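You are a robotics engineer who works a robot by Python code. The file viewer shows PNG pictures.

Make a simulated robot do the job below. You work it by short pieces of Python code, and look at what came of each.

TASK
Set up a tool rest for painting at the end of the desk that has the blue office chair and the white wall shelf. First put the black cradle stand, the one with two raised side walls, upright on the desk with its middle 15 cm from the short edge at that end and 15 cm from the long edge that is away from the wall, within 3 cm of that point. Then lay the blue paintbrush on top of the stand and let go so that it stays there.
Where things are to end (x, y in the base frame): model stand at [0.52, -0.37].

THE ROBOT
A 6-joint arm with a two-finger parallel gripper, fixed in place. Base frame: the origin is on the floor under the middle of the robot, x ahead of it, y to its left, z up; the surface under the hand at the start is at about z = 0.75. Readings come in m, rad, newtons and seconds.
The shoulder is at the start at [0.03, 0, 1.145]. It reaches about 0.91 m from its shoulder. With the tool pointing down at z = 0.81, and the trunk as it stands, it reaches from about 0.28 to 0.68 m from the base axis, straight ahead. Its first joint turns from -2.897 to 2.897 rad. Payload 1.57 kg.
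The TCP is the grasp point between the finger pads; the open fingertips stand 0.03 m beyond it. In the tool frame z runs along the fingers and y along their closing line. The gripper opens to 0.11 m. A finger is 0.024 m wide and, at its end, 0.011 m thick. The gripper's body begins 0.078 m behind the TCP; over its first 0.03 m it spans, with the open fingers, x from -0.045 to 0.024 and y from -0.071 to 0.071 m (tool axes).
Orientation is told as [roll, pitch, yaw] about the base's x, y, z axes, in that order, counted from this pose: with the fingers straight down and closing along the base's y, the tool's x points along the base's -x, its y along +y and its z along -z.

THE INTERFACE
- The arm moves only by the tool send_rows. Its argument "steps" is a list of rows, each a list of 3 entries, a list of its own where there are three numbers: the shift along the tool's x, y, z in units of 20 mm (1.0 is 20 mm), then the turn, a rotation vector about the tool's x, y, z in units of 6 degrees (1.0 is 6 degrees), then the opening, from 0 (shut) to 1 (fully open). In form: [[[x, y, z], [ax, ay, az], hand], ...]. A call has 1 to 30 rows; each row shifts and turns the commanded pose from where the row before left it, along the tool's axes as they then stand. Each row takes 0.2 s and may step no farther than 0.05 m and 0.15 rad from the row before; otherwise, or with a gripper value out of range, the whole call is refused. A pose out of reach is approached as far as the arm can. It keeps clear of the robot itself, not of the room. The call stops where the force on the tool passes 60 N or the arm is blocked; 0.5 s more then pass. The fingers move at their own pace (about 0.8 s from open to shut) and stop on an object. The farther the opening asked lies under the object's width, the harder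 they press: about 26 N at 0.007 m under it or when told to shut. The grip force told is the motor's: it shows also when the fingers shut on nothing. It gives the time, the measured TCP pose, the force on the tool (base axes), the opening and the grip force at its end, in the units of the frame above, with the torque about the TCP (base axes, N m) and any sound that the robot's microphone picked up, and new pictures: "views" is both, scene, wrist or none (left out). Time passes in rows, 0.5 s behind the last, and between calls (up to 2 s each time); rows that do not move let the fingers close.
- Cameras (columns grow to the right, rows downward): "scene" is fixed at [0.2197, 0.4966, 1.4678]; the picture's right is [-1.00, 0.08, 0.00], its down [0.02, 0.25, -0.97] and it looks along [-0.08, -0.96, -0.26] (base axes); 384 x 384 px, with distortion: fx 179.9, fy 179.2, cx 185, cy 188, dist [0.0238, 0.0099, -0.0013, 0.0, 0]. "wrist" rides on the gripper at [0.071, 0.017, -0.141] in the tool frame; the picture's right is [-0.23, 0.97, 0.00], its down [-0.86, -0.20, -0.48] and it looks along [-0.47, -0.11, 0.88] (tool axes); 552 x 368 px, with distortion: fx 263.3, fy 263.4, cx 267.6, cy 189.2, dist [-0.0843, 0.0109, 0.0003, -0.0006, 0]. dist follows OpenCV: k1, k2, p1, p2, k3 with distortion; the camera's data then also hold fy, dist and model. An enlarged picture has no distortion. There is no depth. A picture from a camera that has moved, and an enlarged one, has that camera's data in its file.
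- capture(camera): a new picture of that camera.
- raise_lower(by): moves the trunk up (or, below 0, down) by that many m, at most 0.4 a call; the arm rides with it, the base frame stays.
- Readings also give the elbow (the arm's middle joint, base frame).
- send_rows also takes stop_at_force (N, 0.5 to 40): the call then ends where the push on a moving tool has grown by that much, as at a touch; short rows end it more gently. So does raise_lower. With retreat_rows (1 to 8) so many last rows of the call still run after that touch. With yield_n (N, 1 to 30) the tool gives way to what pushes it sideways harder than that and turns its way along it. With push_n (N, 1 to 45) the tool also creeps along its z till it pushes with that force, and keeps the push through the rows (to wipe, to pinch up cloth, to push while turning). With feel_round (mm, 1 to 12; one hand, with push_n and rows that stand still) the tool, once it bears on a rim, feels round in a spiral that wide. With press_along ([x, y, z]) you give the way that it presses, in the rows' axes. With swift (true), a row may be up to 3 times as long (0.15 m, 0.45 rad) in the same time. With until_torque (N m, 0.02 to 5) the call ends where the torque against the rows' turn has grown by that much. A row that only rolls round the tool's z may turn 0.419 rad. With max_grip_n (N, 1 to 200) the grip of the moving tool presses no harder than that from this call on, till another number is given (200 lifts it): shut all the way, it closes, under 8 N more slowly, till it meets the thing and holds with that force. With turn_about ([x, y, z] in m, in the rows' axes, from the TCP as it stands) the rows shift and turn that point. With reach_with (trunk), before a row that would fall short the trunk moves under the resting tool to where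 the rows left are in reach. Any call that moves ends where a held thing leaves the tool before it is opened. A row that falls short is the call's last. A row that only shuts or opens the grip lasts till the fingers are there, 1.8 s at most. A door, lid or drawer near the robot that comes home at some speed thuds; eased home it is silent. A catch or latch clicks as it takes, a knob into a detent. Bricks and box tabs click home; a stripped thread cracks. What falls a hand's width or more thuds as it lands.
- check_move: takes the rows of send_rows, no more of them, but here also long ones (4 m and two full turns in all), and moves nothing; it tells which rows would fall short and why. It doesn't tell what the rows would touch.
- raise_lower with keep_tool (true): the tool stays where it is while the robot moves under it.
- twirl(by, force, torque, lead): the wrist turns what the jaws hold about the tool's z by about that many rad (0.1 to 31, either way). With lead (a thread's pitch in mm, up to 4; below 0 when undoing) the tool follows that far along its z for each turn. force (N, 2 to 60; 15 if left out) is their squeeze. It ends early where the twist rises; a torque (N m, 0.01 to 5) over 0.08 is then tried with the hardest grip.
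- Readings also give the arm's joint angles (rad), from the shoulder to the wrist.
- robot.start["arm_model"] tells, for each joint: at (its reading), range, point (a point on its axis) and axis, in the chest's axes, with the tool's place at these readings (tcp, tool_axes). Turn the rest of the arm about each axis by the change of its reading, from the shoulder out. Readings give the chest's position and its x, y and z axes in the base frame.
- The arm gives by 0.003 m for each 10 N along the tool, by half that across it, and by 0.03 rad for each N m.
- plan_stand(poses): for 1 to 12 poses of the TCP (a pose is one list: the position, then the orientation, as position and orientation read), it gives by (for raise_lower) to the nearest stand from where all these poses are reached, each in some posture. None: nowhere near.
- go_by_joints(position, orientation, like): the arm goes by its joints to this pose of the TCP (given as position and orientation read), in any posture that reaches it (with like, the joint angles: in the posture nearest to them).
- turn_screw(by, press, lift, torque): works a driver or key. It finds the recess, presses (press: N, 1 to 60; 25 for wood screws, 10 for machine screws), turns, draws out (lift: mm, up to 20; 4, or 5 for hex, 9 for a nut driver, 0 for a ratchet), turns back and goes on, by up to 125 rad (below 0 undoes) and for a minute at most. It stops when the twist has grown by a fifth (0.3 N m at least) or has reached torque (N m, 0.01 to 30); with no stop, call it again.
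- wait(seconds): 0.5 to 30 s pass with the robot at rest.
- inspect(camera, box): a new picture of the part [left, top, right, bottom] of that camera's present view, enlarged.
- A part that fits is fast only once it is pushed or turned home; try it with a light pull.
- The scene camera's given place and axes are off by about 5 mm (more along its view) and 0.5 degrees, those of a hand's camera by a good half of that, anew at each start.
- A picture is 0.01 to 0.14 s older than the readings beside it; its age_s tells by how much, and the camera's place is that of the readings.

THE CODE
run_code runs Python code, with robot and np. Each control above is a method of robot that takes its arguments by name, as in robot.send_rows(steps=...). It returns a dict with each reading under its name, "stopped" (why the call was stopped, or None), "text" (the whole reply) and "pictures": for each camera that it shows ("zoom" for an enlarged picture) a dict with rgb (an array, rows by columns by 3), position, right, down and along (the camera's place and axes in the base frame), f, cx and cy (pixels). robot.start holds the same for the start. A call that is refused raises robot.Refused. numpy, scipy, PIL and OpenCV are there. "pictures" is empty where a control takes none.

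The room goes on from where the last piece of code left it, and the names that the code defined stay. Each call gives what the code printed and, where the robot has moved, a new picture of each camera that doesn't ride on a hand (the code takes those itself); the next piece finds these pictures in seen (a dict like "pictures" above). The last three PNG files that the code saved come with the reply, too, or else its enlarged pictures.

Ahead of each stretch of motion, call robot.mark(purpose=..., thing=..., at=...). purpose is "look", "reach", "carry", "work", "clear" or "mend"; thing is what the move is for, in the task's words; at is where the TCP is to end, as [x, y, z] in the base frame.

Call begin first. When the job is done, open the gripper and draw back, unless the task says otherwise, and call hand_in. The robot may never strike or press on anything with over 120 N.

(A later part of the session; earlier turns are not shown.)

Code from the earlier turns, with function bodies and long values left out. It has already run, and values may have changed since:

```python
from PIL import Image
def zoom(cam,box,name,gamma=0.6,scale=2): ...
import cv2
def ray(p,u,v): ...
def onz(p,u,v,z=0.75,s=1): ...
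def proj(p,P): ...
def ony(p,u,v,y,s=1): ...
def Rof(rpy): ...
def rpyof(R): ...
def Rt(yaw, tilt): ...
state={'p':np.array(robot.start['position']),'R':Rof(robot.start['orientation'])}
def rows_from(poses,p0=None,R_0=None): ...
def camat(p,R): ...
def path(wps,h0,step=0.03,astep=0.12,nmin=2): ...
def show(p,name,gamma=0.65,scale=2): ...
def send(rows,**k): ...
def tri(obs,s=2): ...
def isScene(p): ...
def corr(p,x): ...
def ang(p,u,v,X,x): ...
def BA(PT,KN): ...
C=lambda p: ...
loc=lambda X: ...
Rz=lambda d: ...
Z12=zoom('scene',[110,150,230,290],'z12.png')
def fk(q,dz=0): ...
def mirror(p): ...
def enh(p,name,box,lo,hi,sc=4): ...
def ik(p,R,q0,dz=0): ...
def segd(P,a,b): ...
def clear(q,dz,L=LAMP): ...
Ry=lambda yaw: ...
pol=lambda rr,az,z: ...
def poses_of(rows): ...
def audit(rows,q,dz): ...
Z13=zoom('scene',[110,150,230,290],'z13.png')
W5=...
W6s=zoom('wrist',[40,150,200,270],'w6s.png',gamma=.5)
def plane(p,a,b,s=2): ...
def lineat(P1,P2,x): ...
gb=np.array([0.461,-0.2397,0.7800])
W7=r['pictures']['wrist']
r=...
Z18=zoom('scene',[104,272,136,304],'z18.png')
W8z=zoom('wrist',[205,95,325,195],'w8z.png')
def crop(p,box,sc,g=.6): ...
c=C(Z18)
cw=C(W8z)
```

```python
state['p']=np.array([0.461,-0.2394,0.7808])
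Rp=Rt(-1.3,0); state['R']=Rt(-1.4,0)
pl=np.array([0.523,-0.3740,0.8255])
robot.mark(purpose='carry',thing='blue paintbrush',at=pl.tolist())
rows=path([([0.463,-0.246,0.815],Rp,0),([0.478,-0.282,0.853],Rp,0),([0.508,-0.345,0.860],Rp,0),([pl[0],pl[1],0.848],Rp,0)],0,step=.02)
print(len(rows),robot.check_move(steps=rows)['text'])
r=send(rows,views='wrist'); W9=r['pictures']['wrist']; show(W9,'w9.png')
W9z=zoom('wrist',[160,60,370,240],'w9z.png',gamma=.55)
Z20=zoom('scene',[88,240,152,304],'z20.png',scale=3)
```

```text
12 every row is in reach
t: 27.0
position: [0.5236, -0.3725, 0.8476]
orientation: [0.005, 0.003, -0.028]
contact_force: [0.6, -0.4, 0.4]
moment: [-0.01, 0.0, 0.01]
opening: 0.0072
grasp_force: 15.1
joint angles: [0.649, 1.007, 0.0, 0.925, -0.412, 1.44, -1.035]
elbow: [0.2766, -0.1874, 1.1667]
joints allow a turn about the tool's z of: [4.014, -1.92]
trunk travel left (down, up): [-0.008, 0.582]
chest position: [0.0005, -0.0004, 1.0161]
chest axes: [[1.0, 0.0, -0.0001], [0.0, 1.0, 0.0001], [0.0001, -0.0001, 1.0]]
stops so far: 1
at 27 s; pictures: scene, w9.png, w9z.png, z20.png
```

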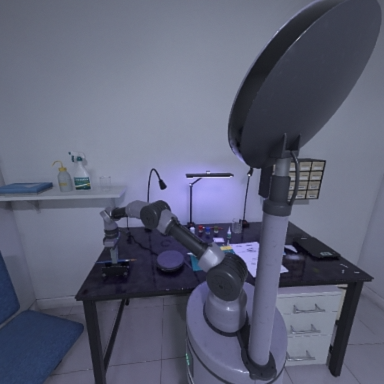

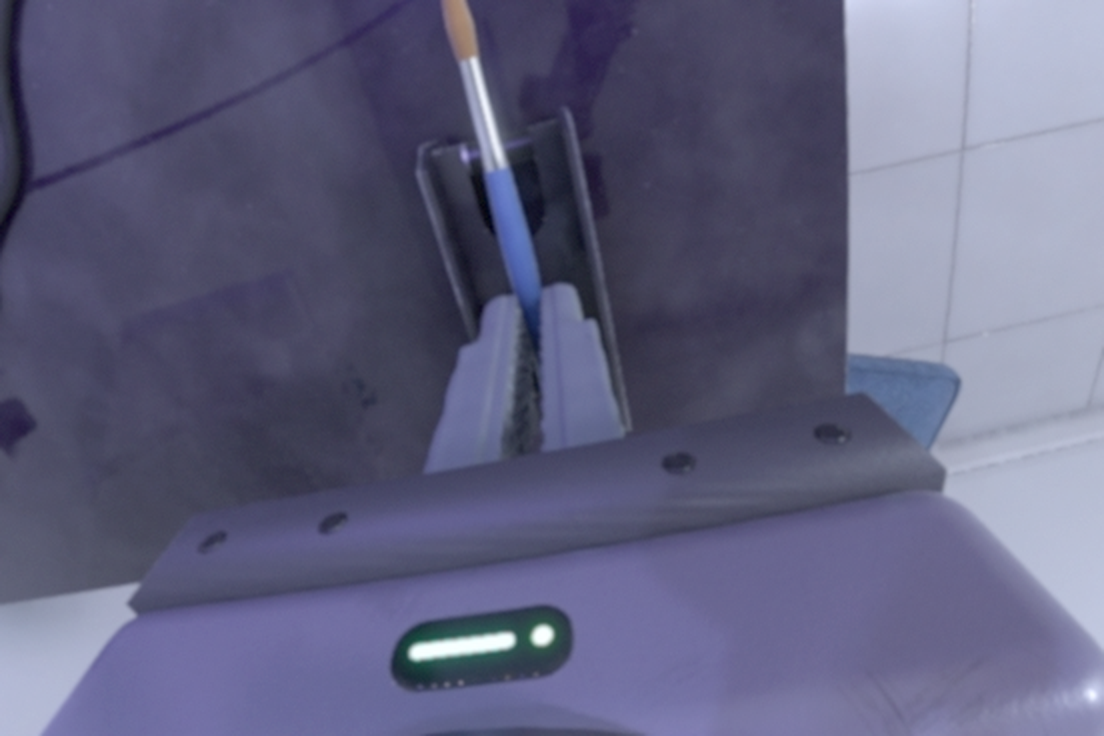

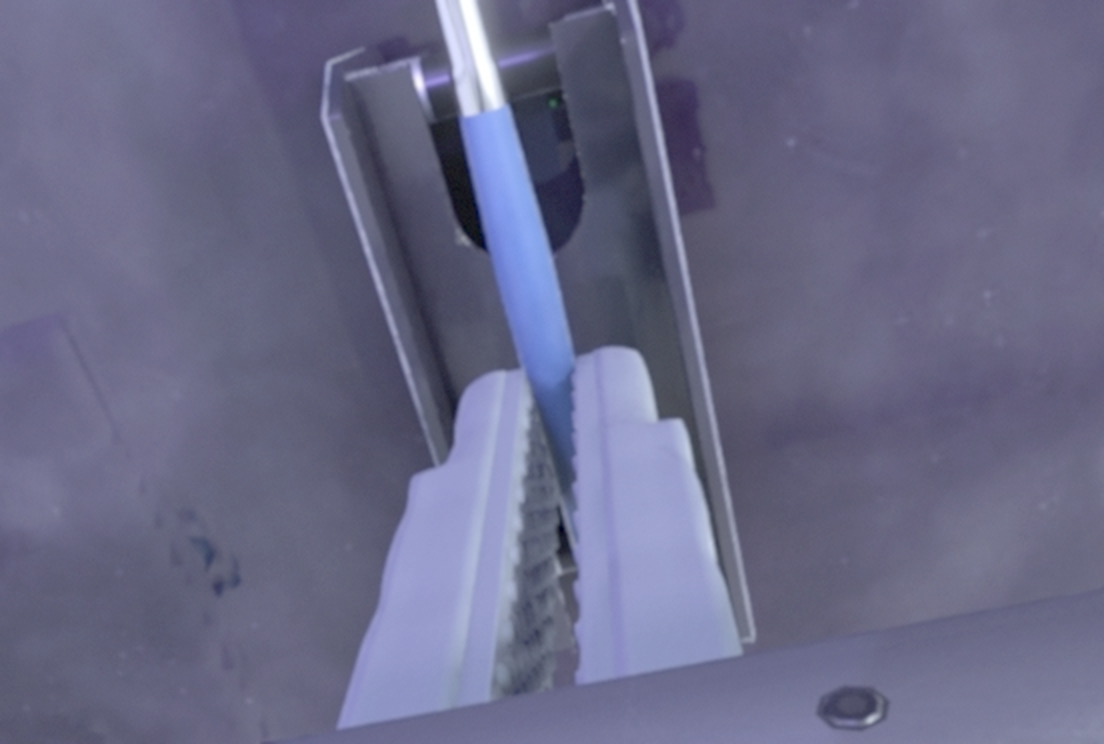

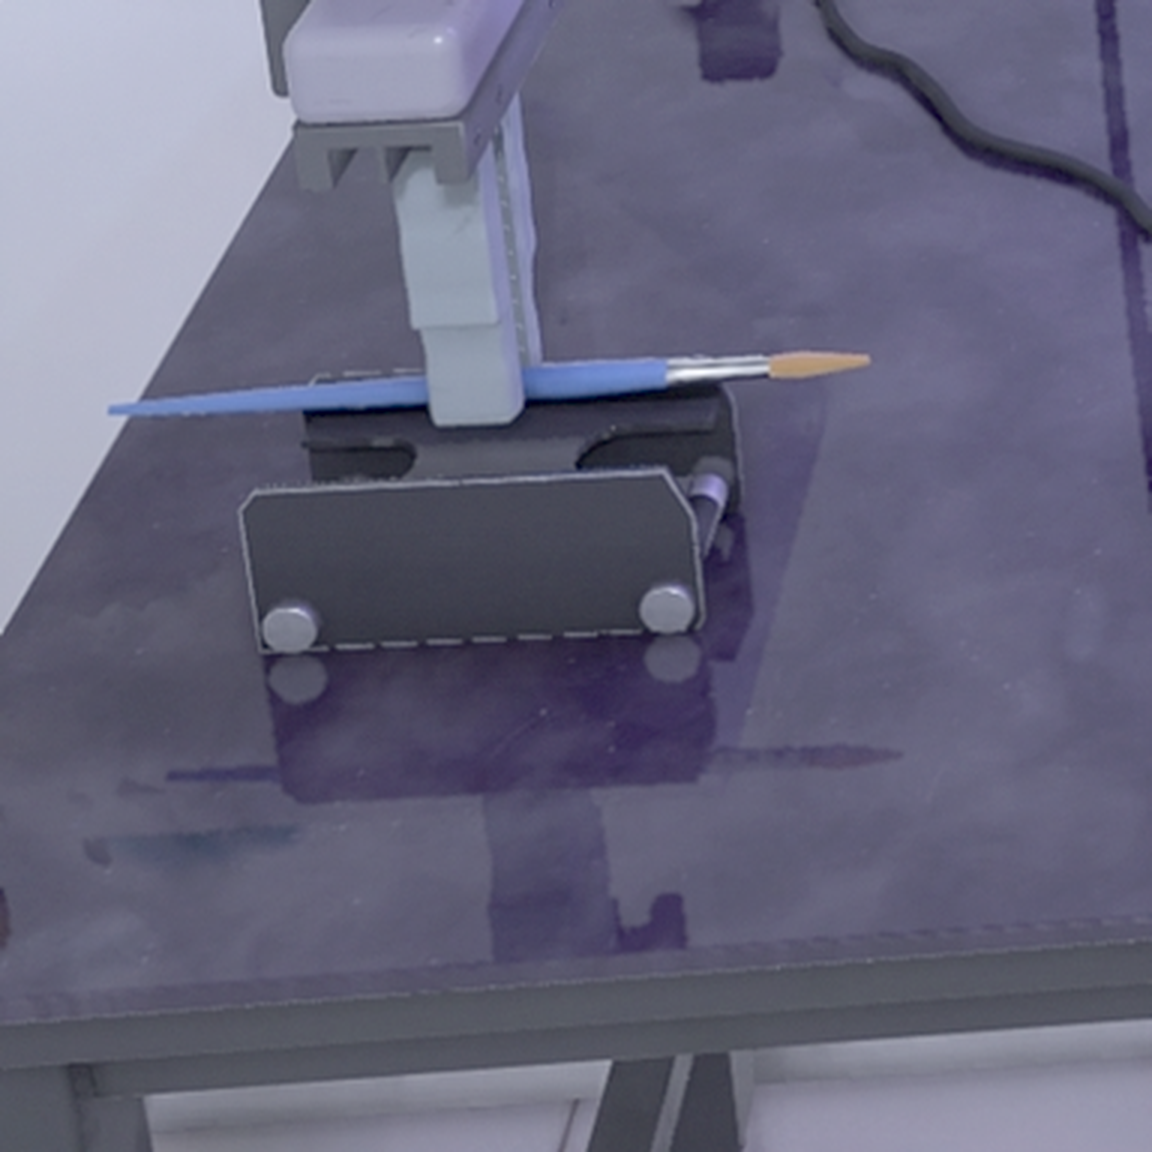

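```python
cw=C(W9z)
print('walls',[onz(cw,u,v,.8035,2) for u,v in[(322,118),(436,462),(642,32),(753,638)]])
print('tips',onz(cw,524,370,.8176,2),onz(cw,576,358,.8176,2))
print('plate',tri([(cw,411,62),(C(W6s),350,386)]),tri([(cw,552,27),(C(W6s),527,346)]),onz(cw,520,259,.7925,2),onz(cw,568,570,.7925,2))
robot.mark(purpose='carry',thing='blue paintbrush',at=[0.523,-0.374,0.825])
rows=path([(state['p']+[-0.0005,-0.001,-0.0245],state['R'],0)],0,step=.005)
r=send(rows,stop_at_force=2.0,views='wrist'); W10=r['pictures']['wrist']
W10z=zoom('wrist',[160,40,370,240],'w10z.png',gamma=.55)
Z21=zoom('scene',[88,240,152,304],'z21.png',scale=3)
```

```text
walls [array([ 0.465 , -0.4001,  0.8035]), array([ 0.5285, -0.4011,  0.8035]), array([ 0.4659, -0.3467,  0.8035]), array([ 0.5837, -0.3493,  0.8035])]
tips [ 0.5103 -0.378   0.8176] [ 0.5105 -0.369   0.8176]
plate (array([ 0.4612, -0.3851,  0.7917]), array([0., 0.])) (array([ 0.4618, -0.3606,  0.7911]), array([0.0003, 0.0003])) [ 0.4978 -0.3761  0.7925] [ 0.5642 -0.3842  0.7925]
t: 29.1
position: [0.5229, -0.3733, 0.8244]
orientation: [0.004, 0.0, -0.028]
contact_force: [0.7, 0.2, 0.6]
moment: [-0.03, 0.0, -0.01]
opening: 0.0073
grasp_force: 15.5
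joint angles: [0.651, 1.035, 0.0, 0.942, -0.389, 1.379, -1.014]
elbow: [0.281, -0.1897, 1.1582]
joints allow a turn about the tool's z of: [4.014, -1.92]
trunk travel left (down, up): [-0.008, 0.582]
chest position: [0.0004, -0.0003, 1.0161]
chest axes: [[1.0, 0.0, 0.0], [0.0, 1.0, 0.0], [0.0, 0.0, 1.0]]
stops so far: 1
stopped in row 7: the force on the tool changed by as much as was asked; the commanded pose now lies on the row's line, as far along as the tool got
at 29 s; pictures: scene, w10z.png, z21.png
```

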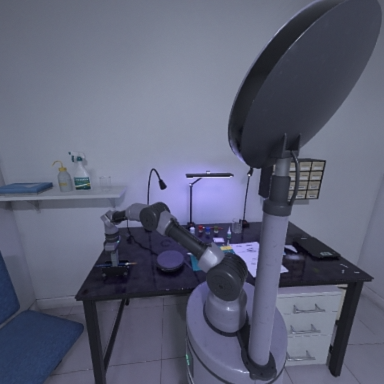

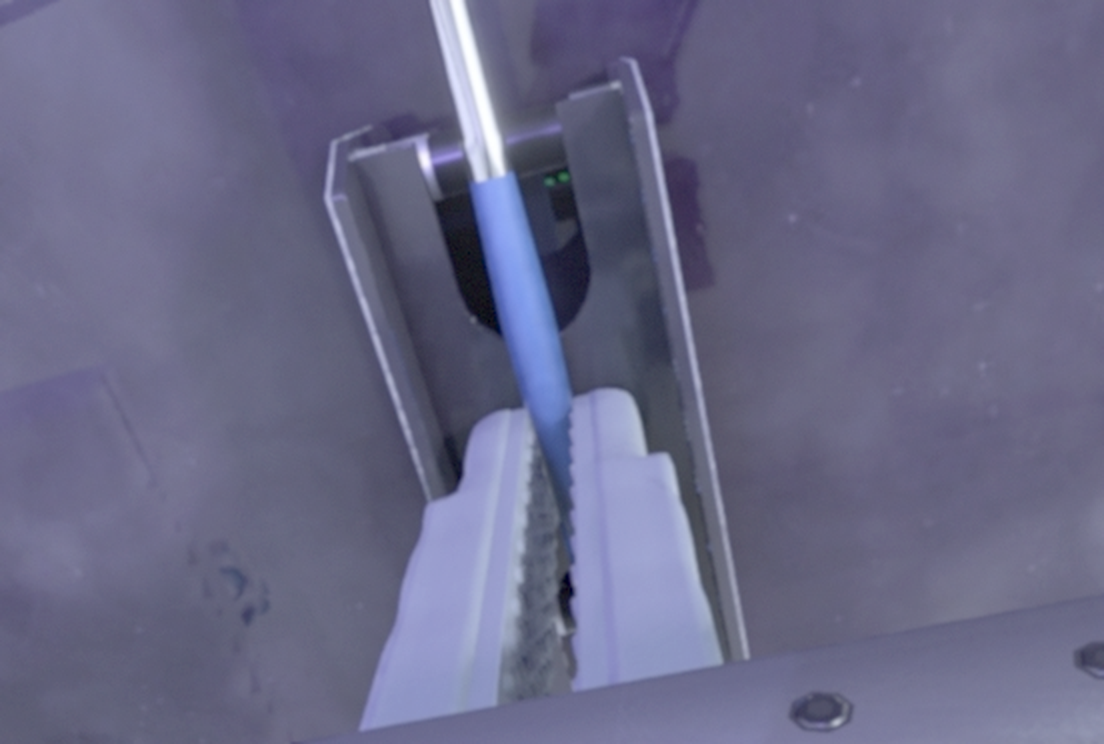

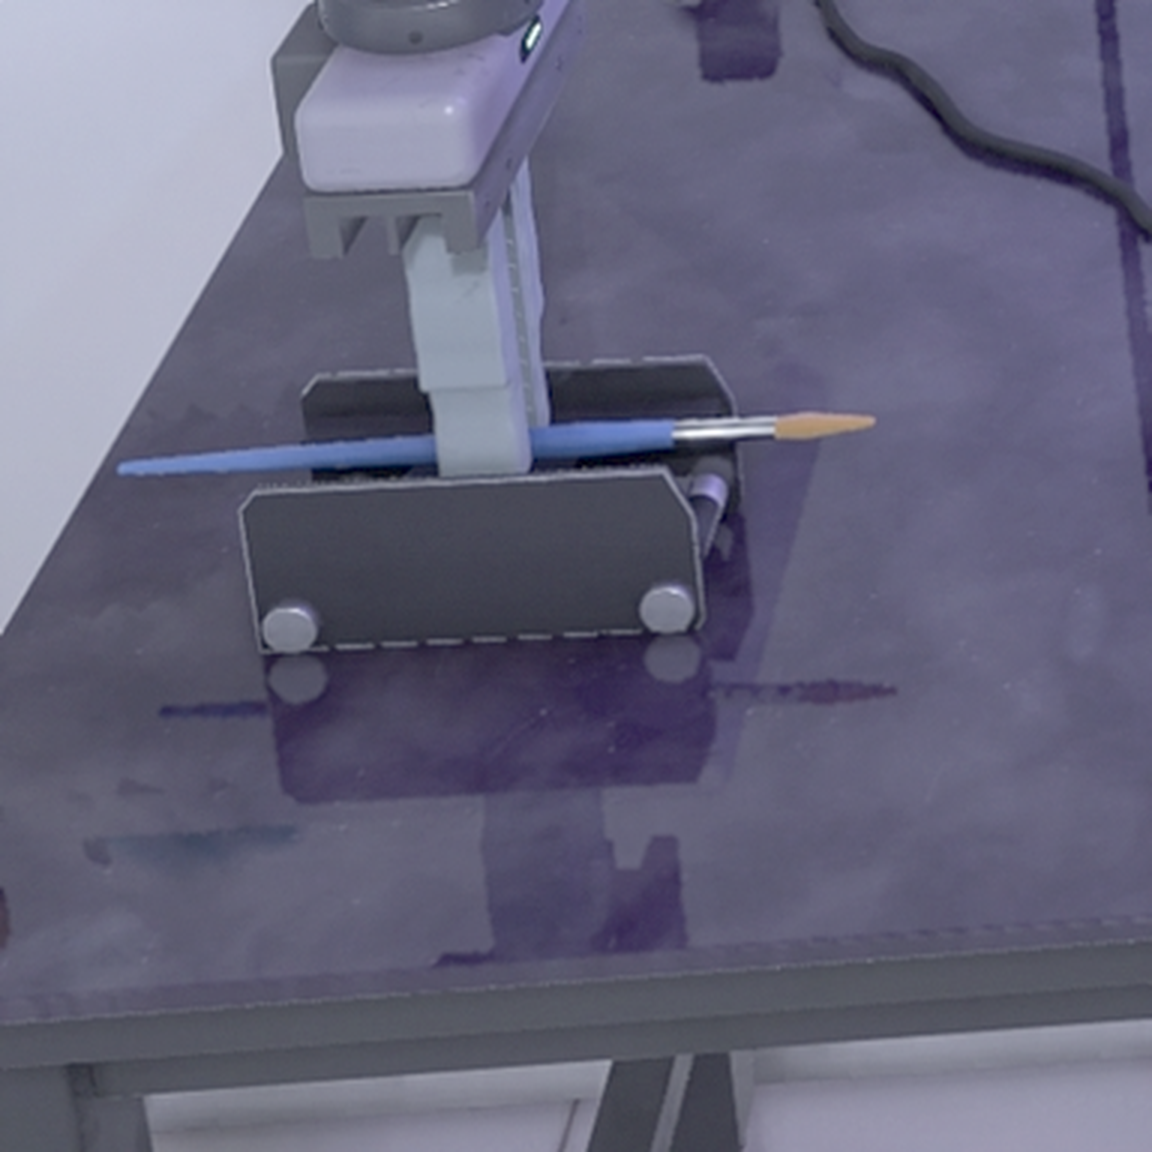

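```python
p0=state['p'].copy(); Rr=state['R'].copy(); up=p0+[-0.005,0.01,0.10]
rows=path([(p0+[0,0,.035],Rr,.15),(up,Rr,.6)],.15,step=.018)
audit(rows,np.array(r['joint angles']),-.13)
rows=[[[0,0,0],[0,0,0],.15],[[0,0,0],[0,0,0],.15]]+rows
ck=robot.check_move(steps=rows)['text']; print(ck)
qe,_=ik(up,Rr,r['joint angles'],-.13)
if 'every row' in ck and clear(qe,-.13)>0.03:
    robot.mark(purpose='clear',thing='blue paintbrush',at=up.tolist())
    r=send(rows,views='wrist'); W11=r['pictures']['wrist']; show(W11,'w11.png')
    W11z=zoom('wrist',[160,30,370,240],'w11z.png',gamma=.55)
    Z22=zoom('scene',[88,240,152,304],'z22.png',scale=3)
```

```text
[ 0.5229 -0.3733  0.8307] [ 0.65  1.03  0.    0.93 -0.39  1.4  -1.02] clear 0.059 0.0
[ 0.5229 -0.3733  0.8434] [ 0.65  1.01  0.    0.92 -0.41  1.43 -1.03] clear 0.058 0.0
[ 0.5229 -0.3733  0.8591] [ 0.65  1.    0.    0.9  -0.42  1.47 -1.05] clear 0.056 0.0
[ 0.5226 -0.3726  0.8748] [ 0.65  0.98  0.    0.89 -0.44  1.52 -1.06] clear 0.055 0.0
[ 0.5216 -0.3706  0.8903] [ 0.65  0.96  0.    0.88 -0.45  1.55 -1.08] clear 0.054 0.0
[ 0.5201 -0.3677  0.9059] [ 0.65  0.93  0.    0.88 -0.47  1.59 -1.09] clear 0.054 0.0
[ 0.5187 -0.3649  0.9182] [ 0.64  0.91  0.    0.88 -0.48  1.61 -1.1 ] clear 0.054 0.0
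[ 0.5179 -0.3633  0.9244] [ 0.64  0.9   0.    0.88 -0.48  1.63 -1.1 ] clear 0.054 0.0
every row is in reach
t: 32.0
position: [0.5164, -0.3638, 0.9242]
orientation: [-0.003, -0.001, -0.021]
contact_force: [0.3, 0.3, -0.2]
moment: [-0.01, 0.03, 0.01]
opening: 0.0665
grasp_force: 0.1
joint angles: [0.641, 0.892, 0.0, 0.902, -0.478, 1.6, -1.096]
elbow: [0.2626, -0.1727, 1.2015]
joints allow a turn about the tool's z of: [4.014, -1.92]
trunk travel left (down, up): [-0.008, 0.582]
chest position: [0.0005, -0.0004, 1.0161]
chest axes: [[1.0, 0.0, -0.0001], [0.0, 1.0, 0.0001], [0.0001, -0.0001, 1.0]]
stops so far: 1
at 32 s; pictures: scene, w11.png, w11z.png, z22.png
```

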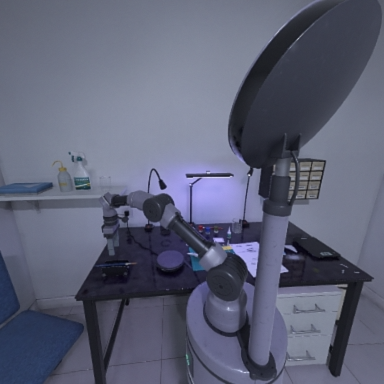

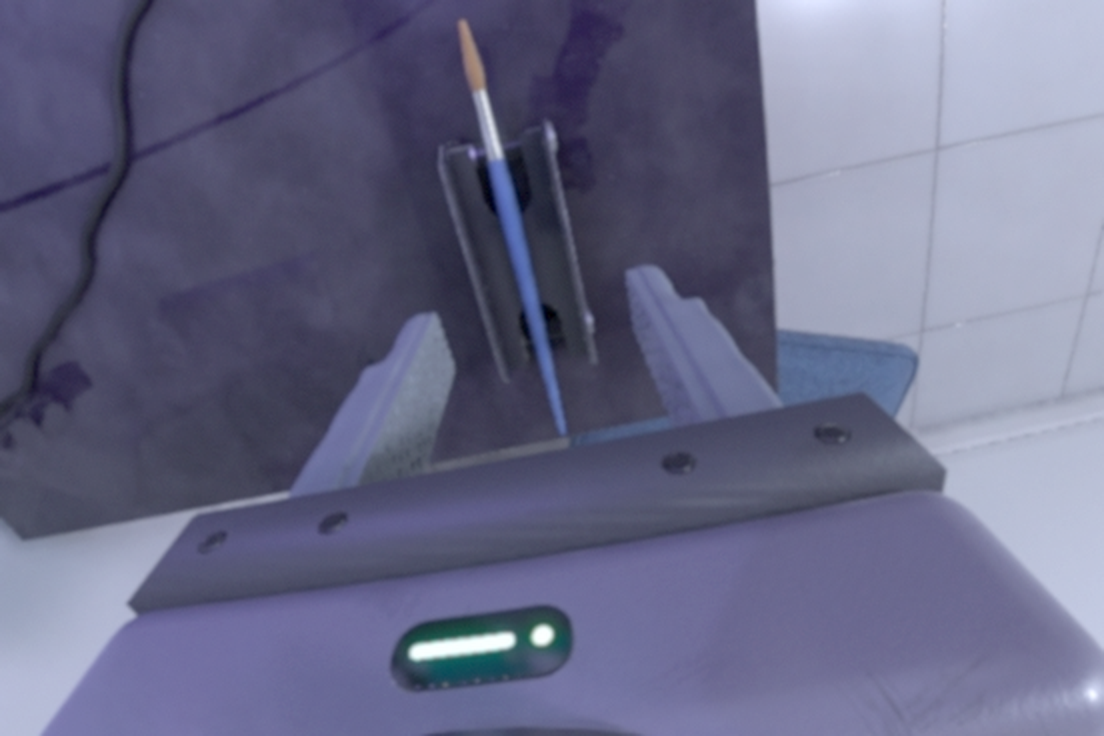

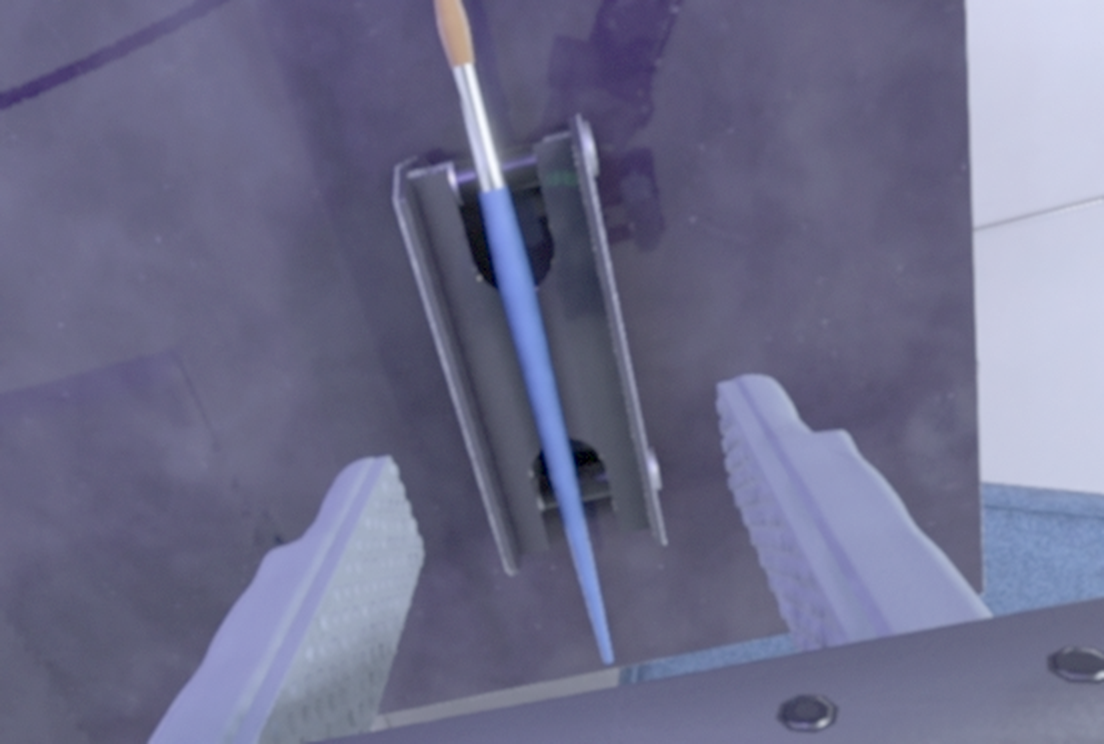

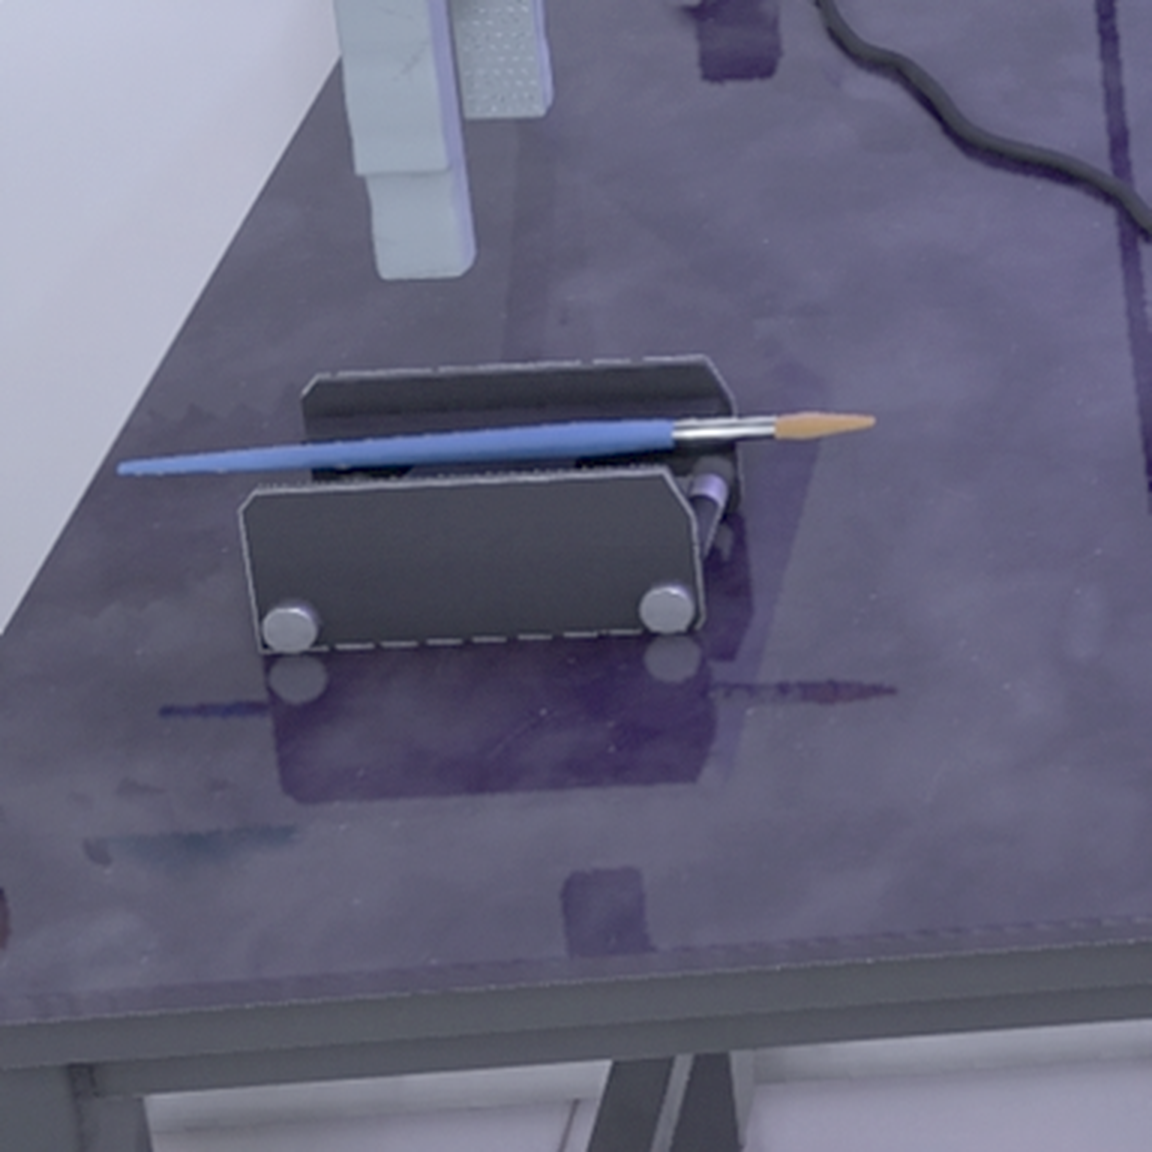

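```python
cw=C(W11z); K=np.array([onz(cw,u,v,.797,2) for u,v in[(396,166),(580,125),(510,574),(665,543)]]); m=K.mean(0)
ex=onz(cw,500,692,.748,2)[0]; ey=onz(cw,974,300,.748,2)[1]
print('stand middle',m,'to short edge',ex-m[0],'to long edge',ey-m[1])
Z23=zoom('scene',[88,240,152,304],'z23.png')
print('change',np.abs(cv2.blur(Z23['rgb'].astype(float),(3,3))-cv2.blur(Z22['rgb'].astype(float),(3,3))).max())
Z24=zoom('scene',[110,150,230,290],'z24.png')
```

```text
stand middle [ 0.5239 -0.3737  0.797 ] to short edge 0.14564598373817883 to long edge 0.146076492071657
change 2.333333333333343
at 32 s; pictures: z23.png, z24.png
```

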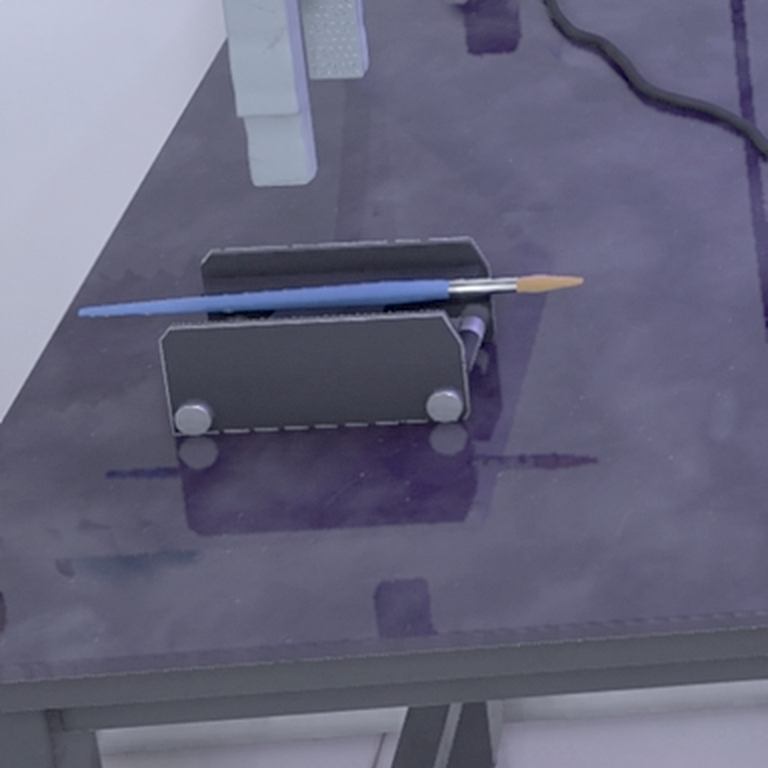

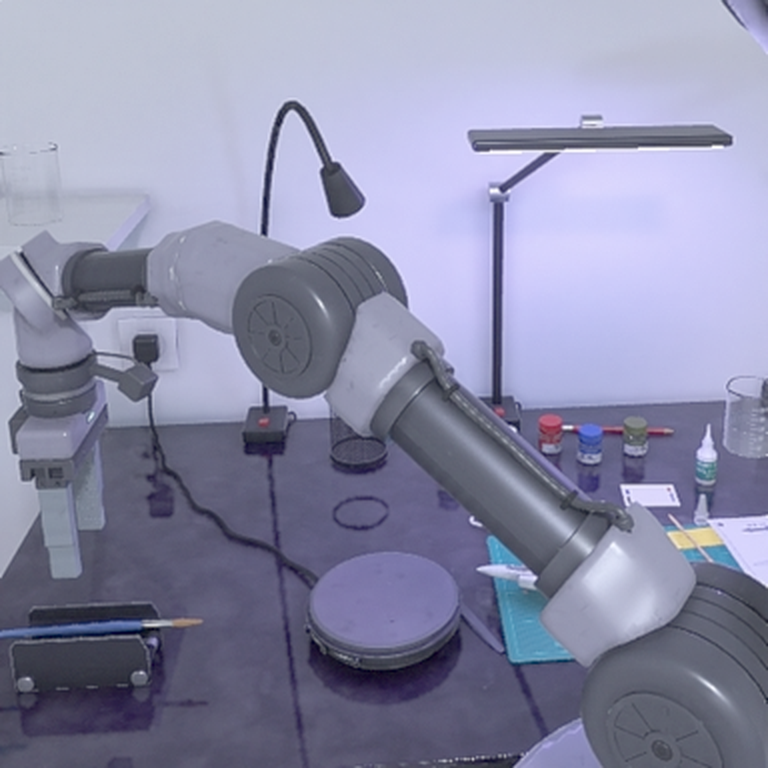

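Request:
hand_in()

```text
Handed in.
```

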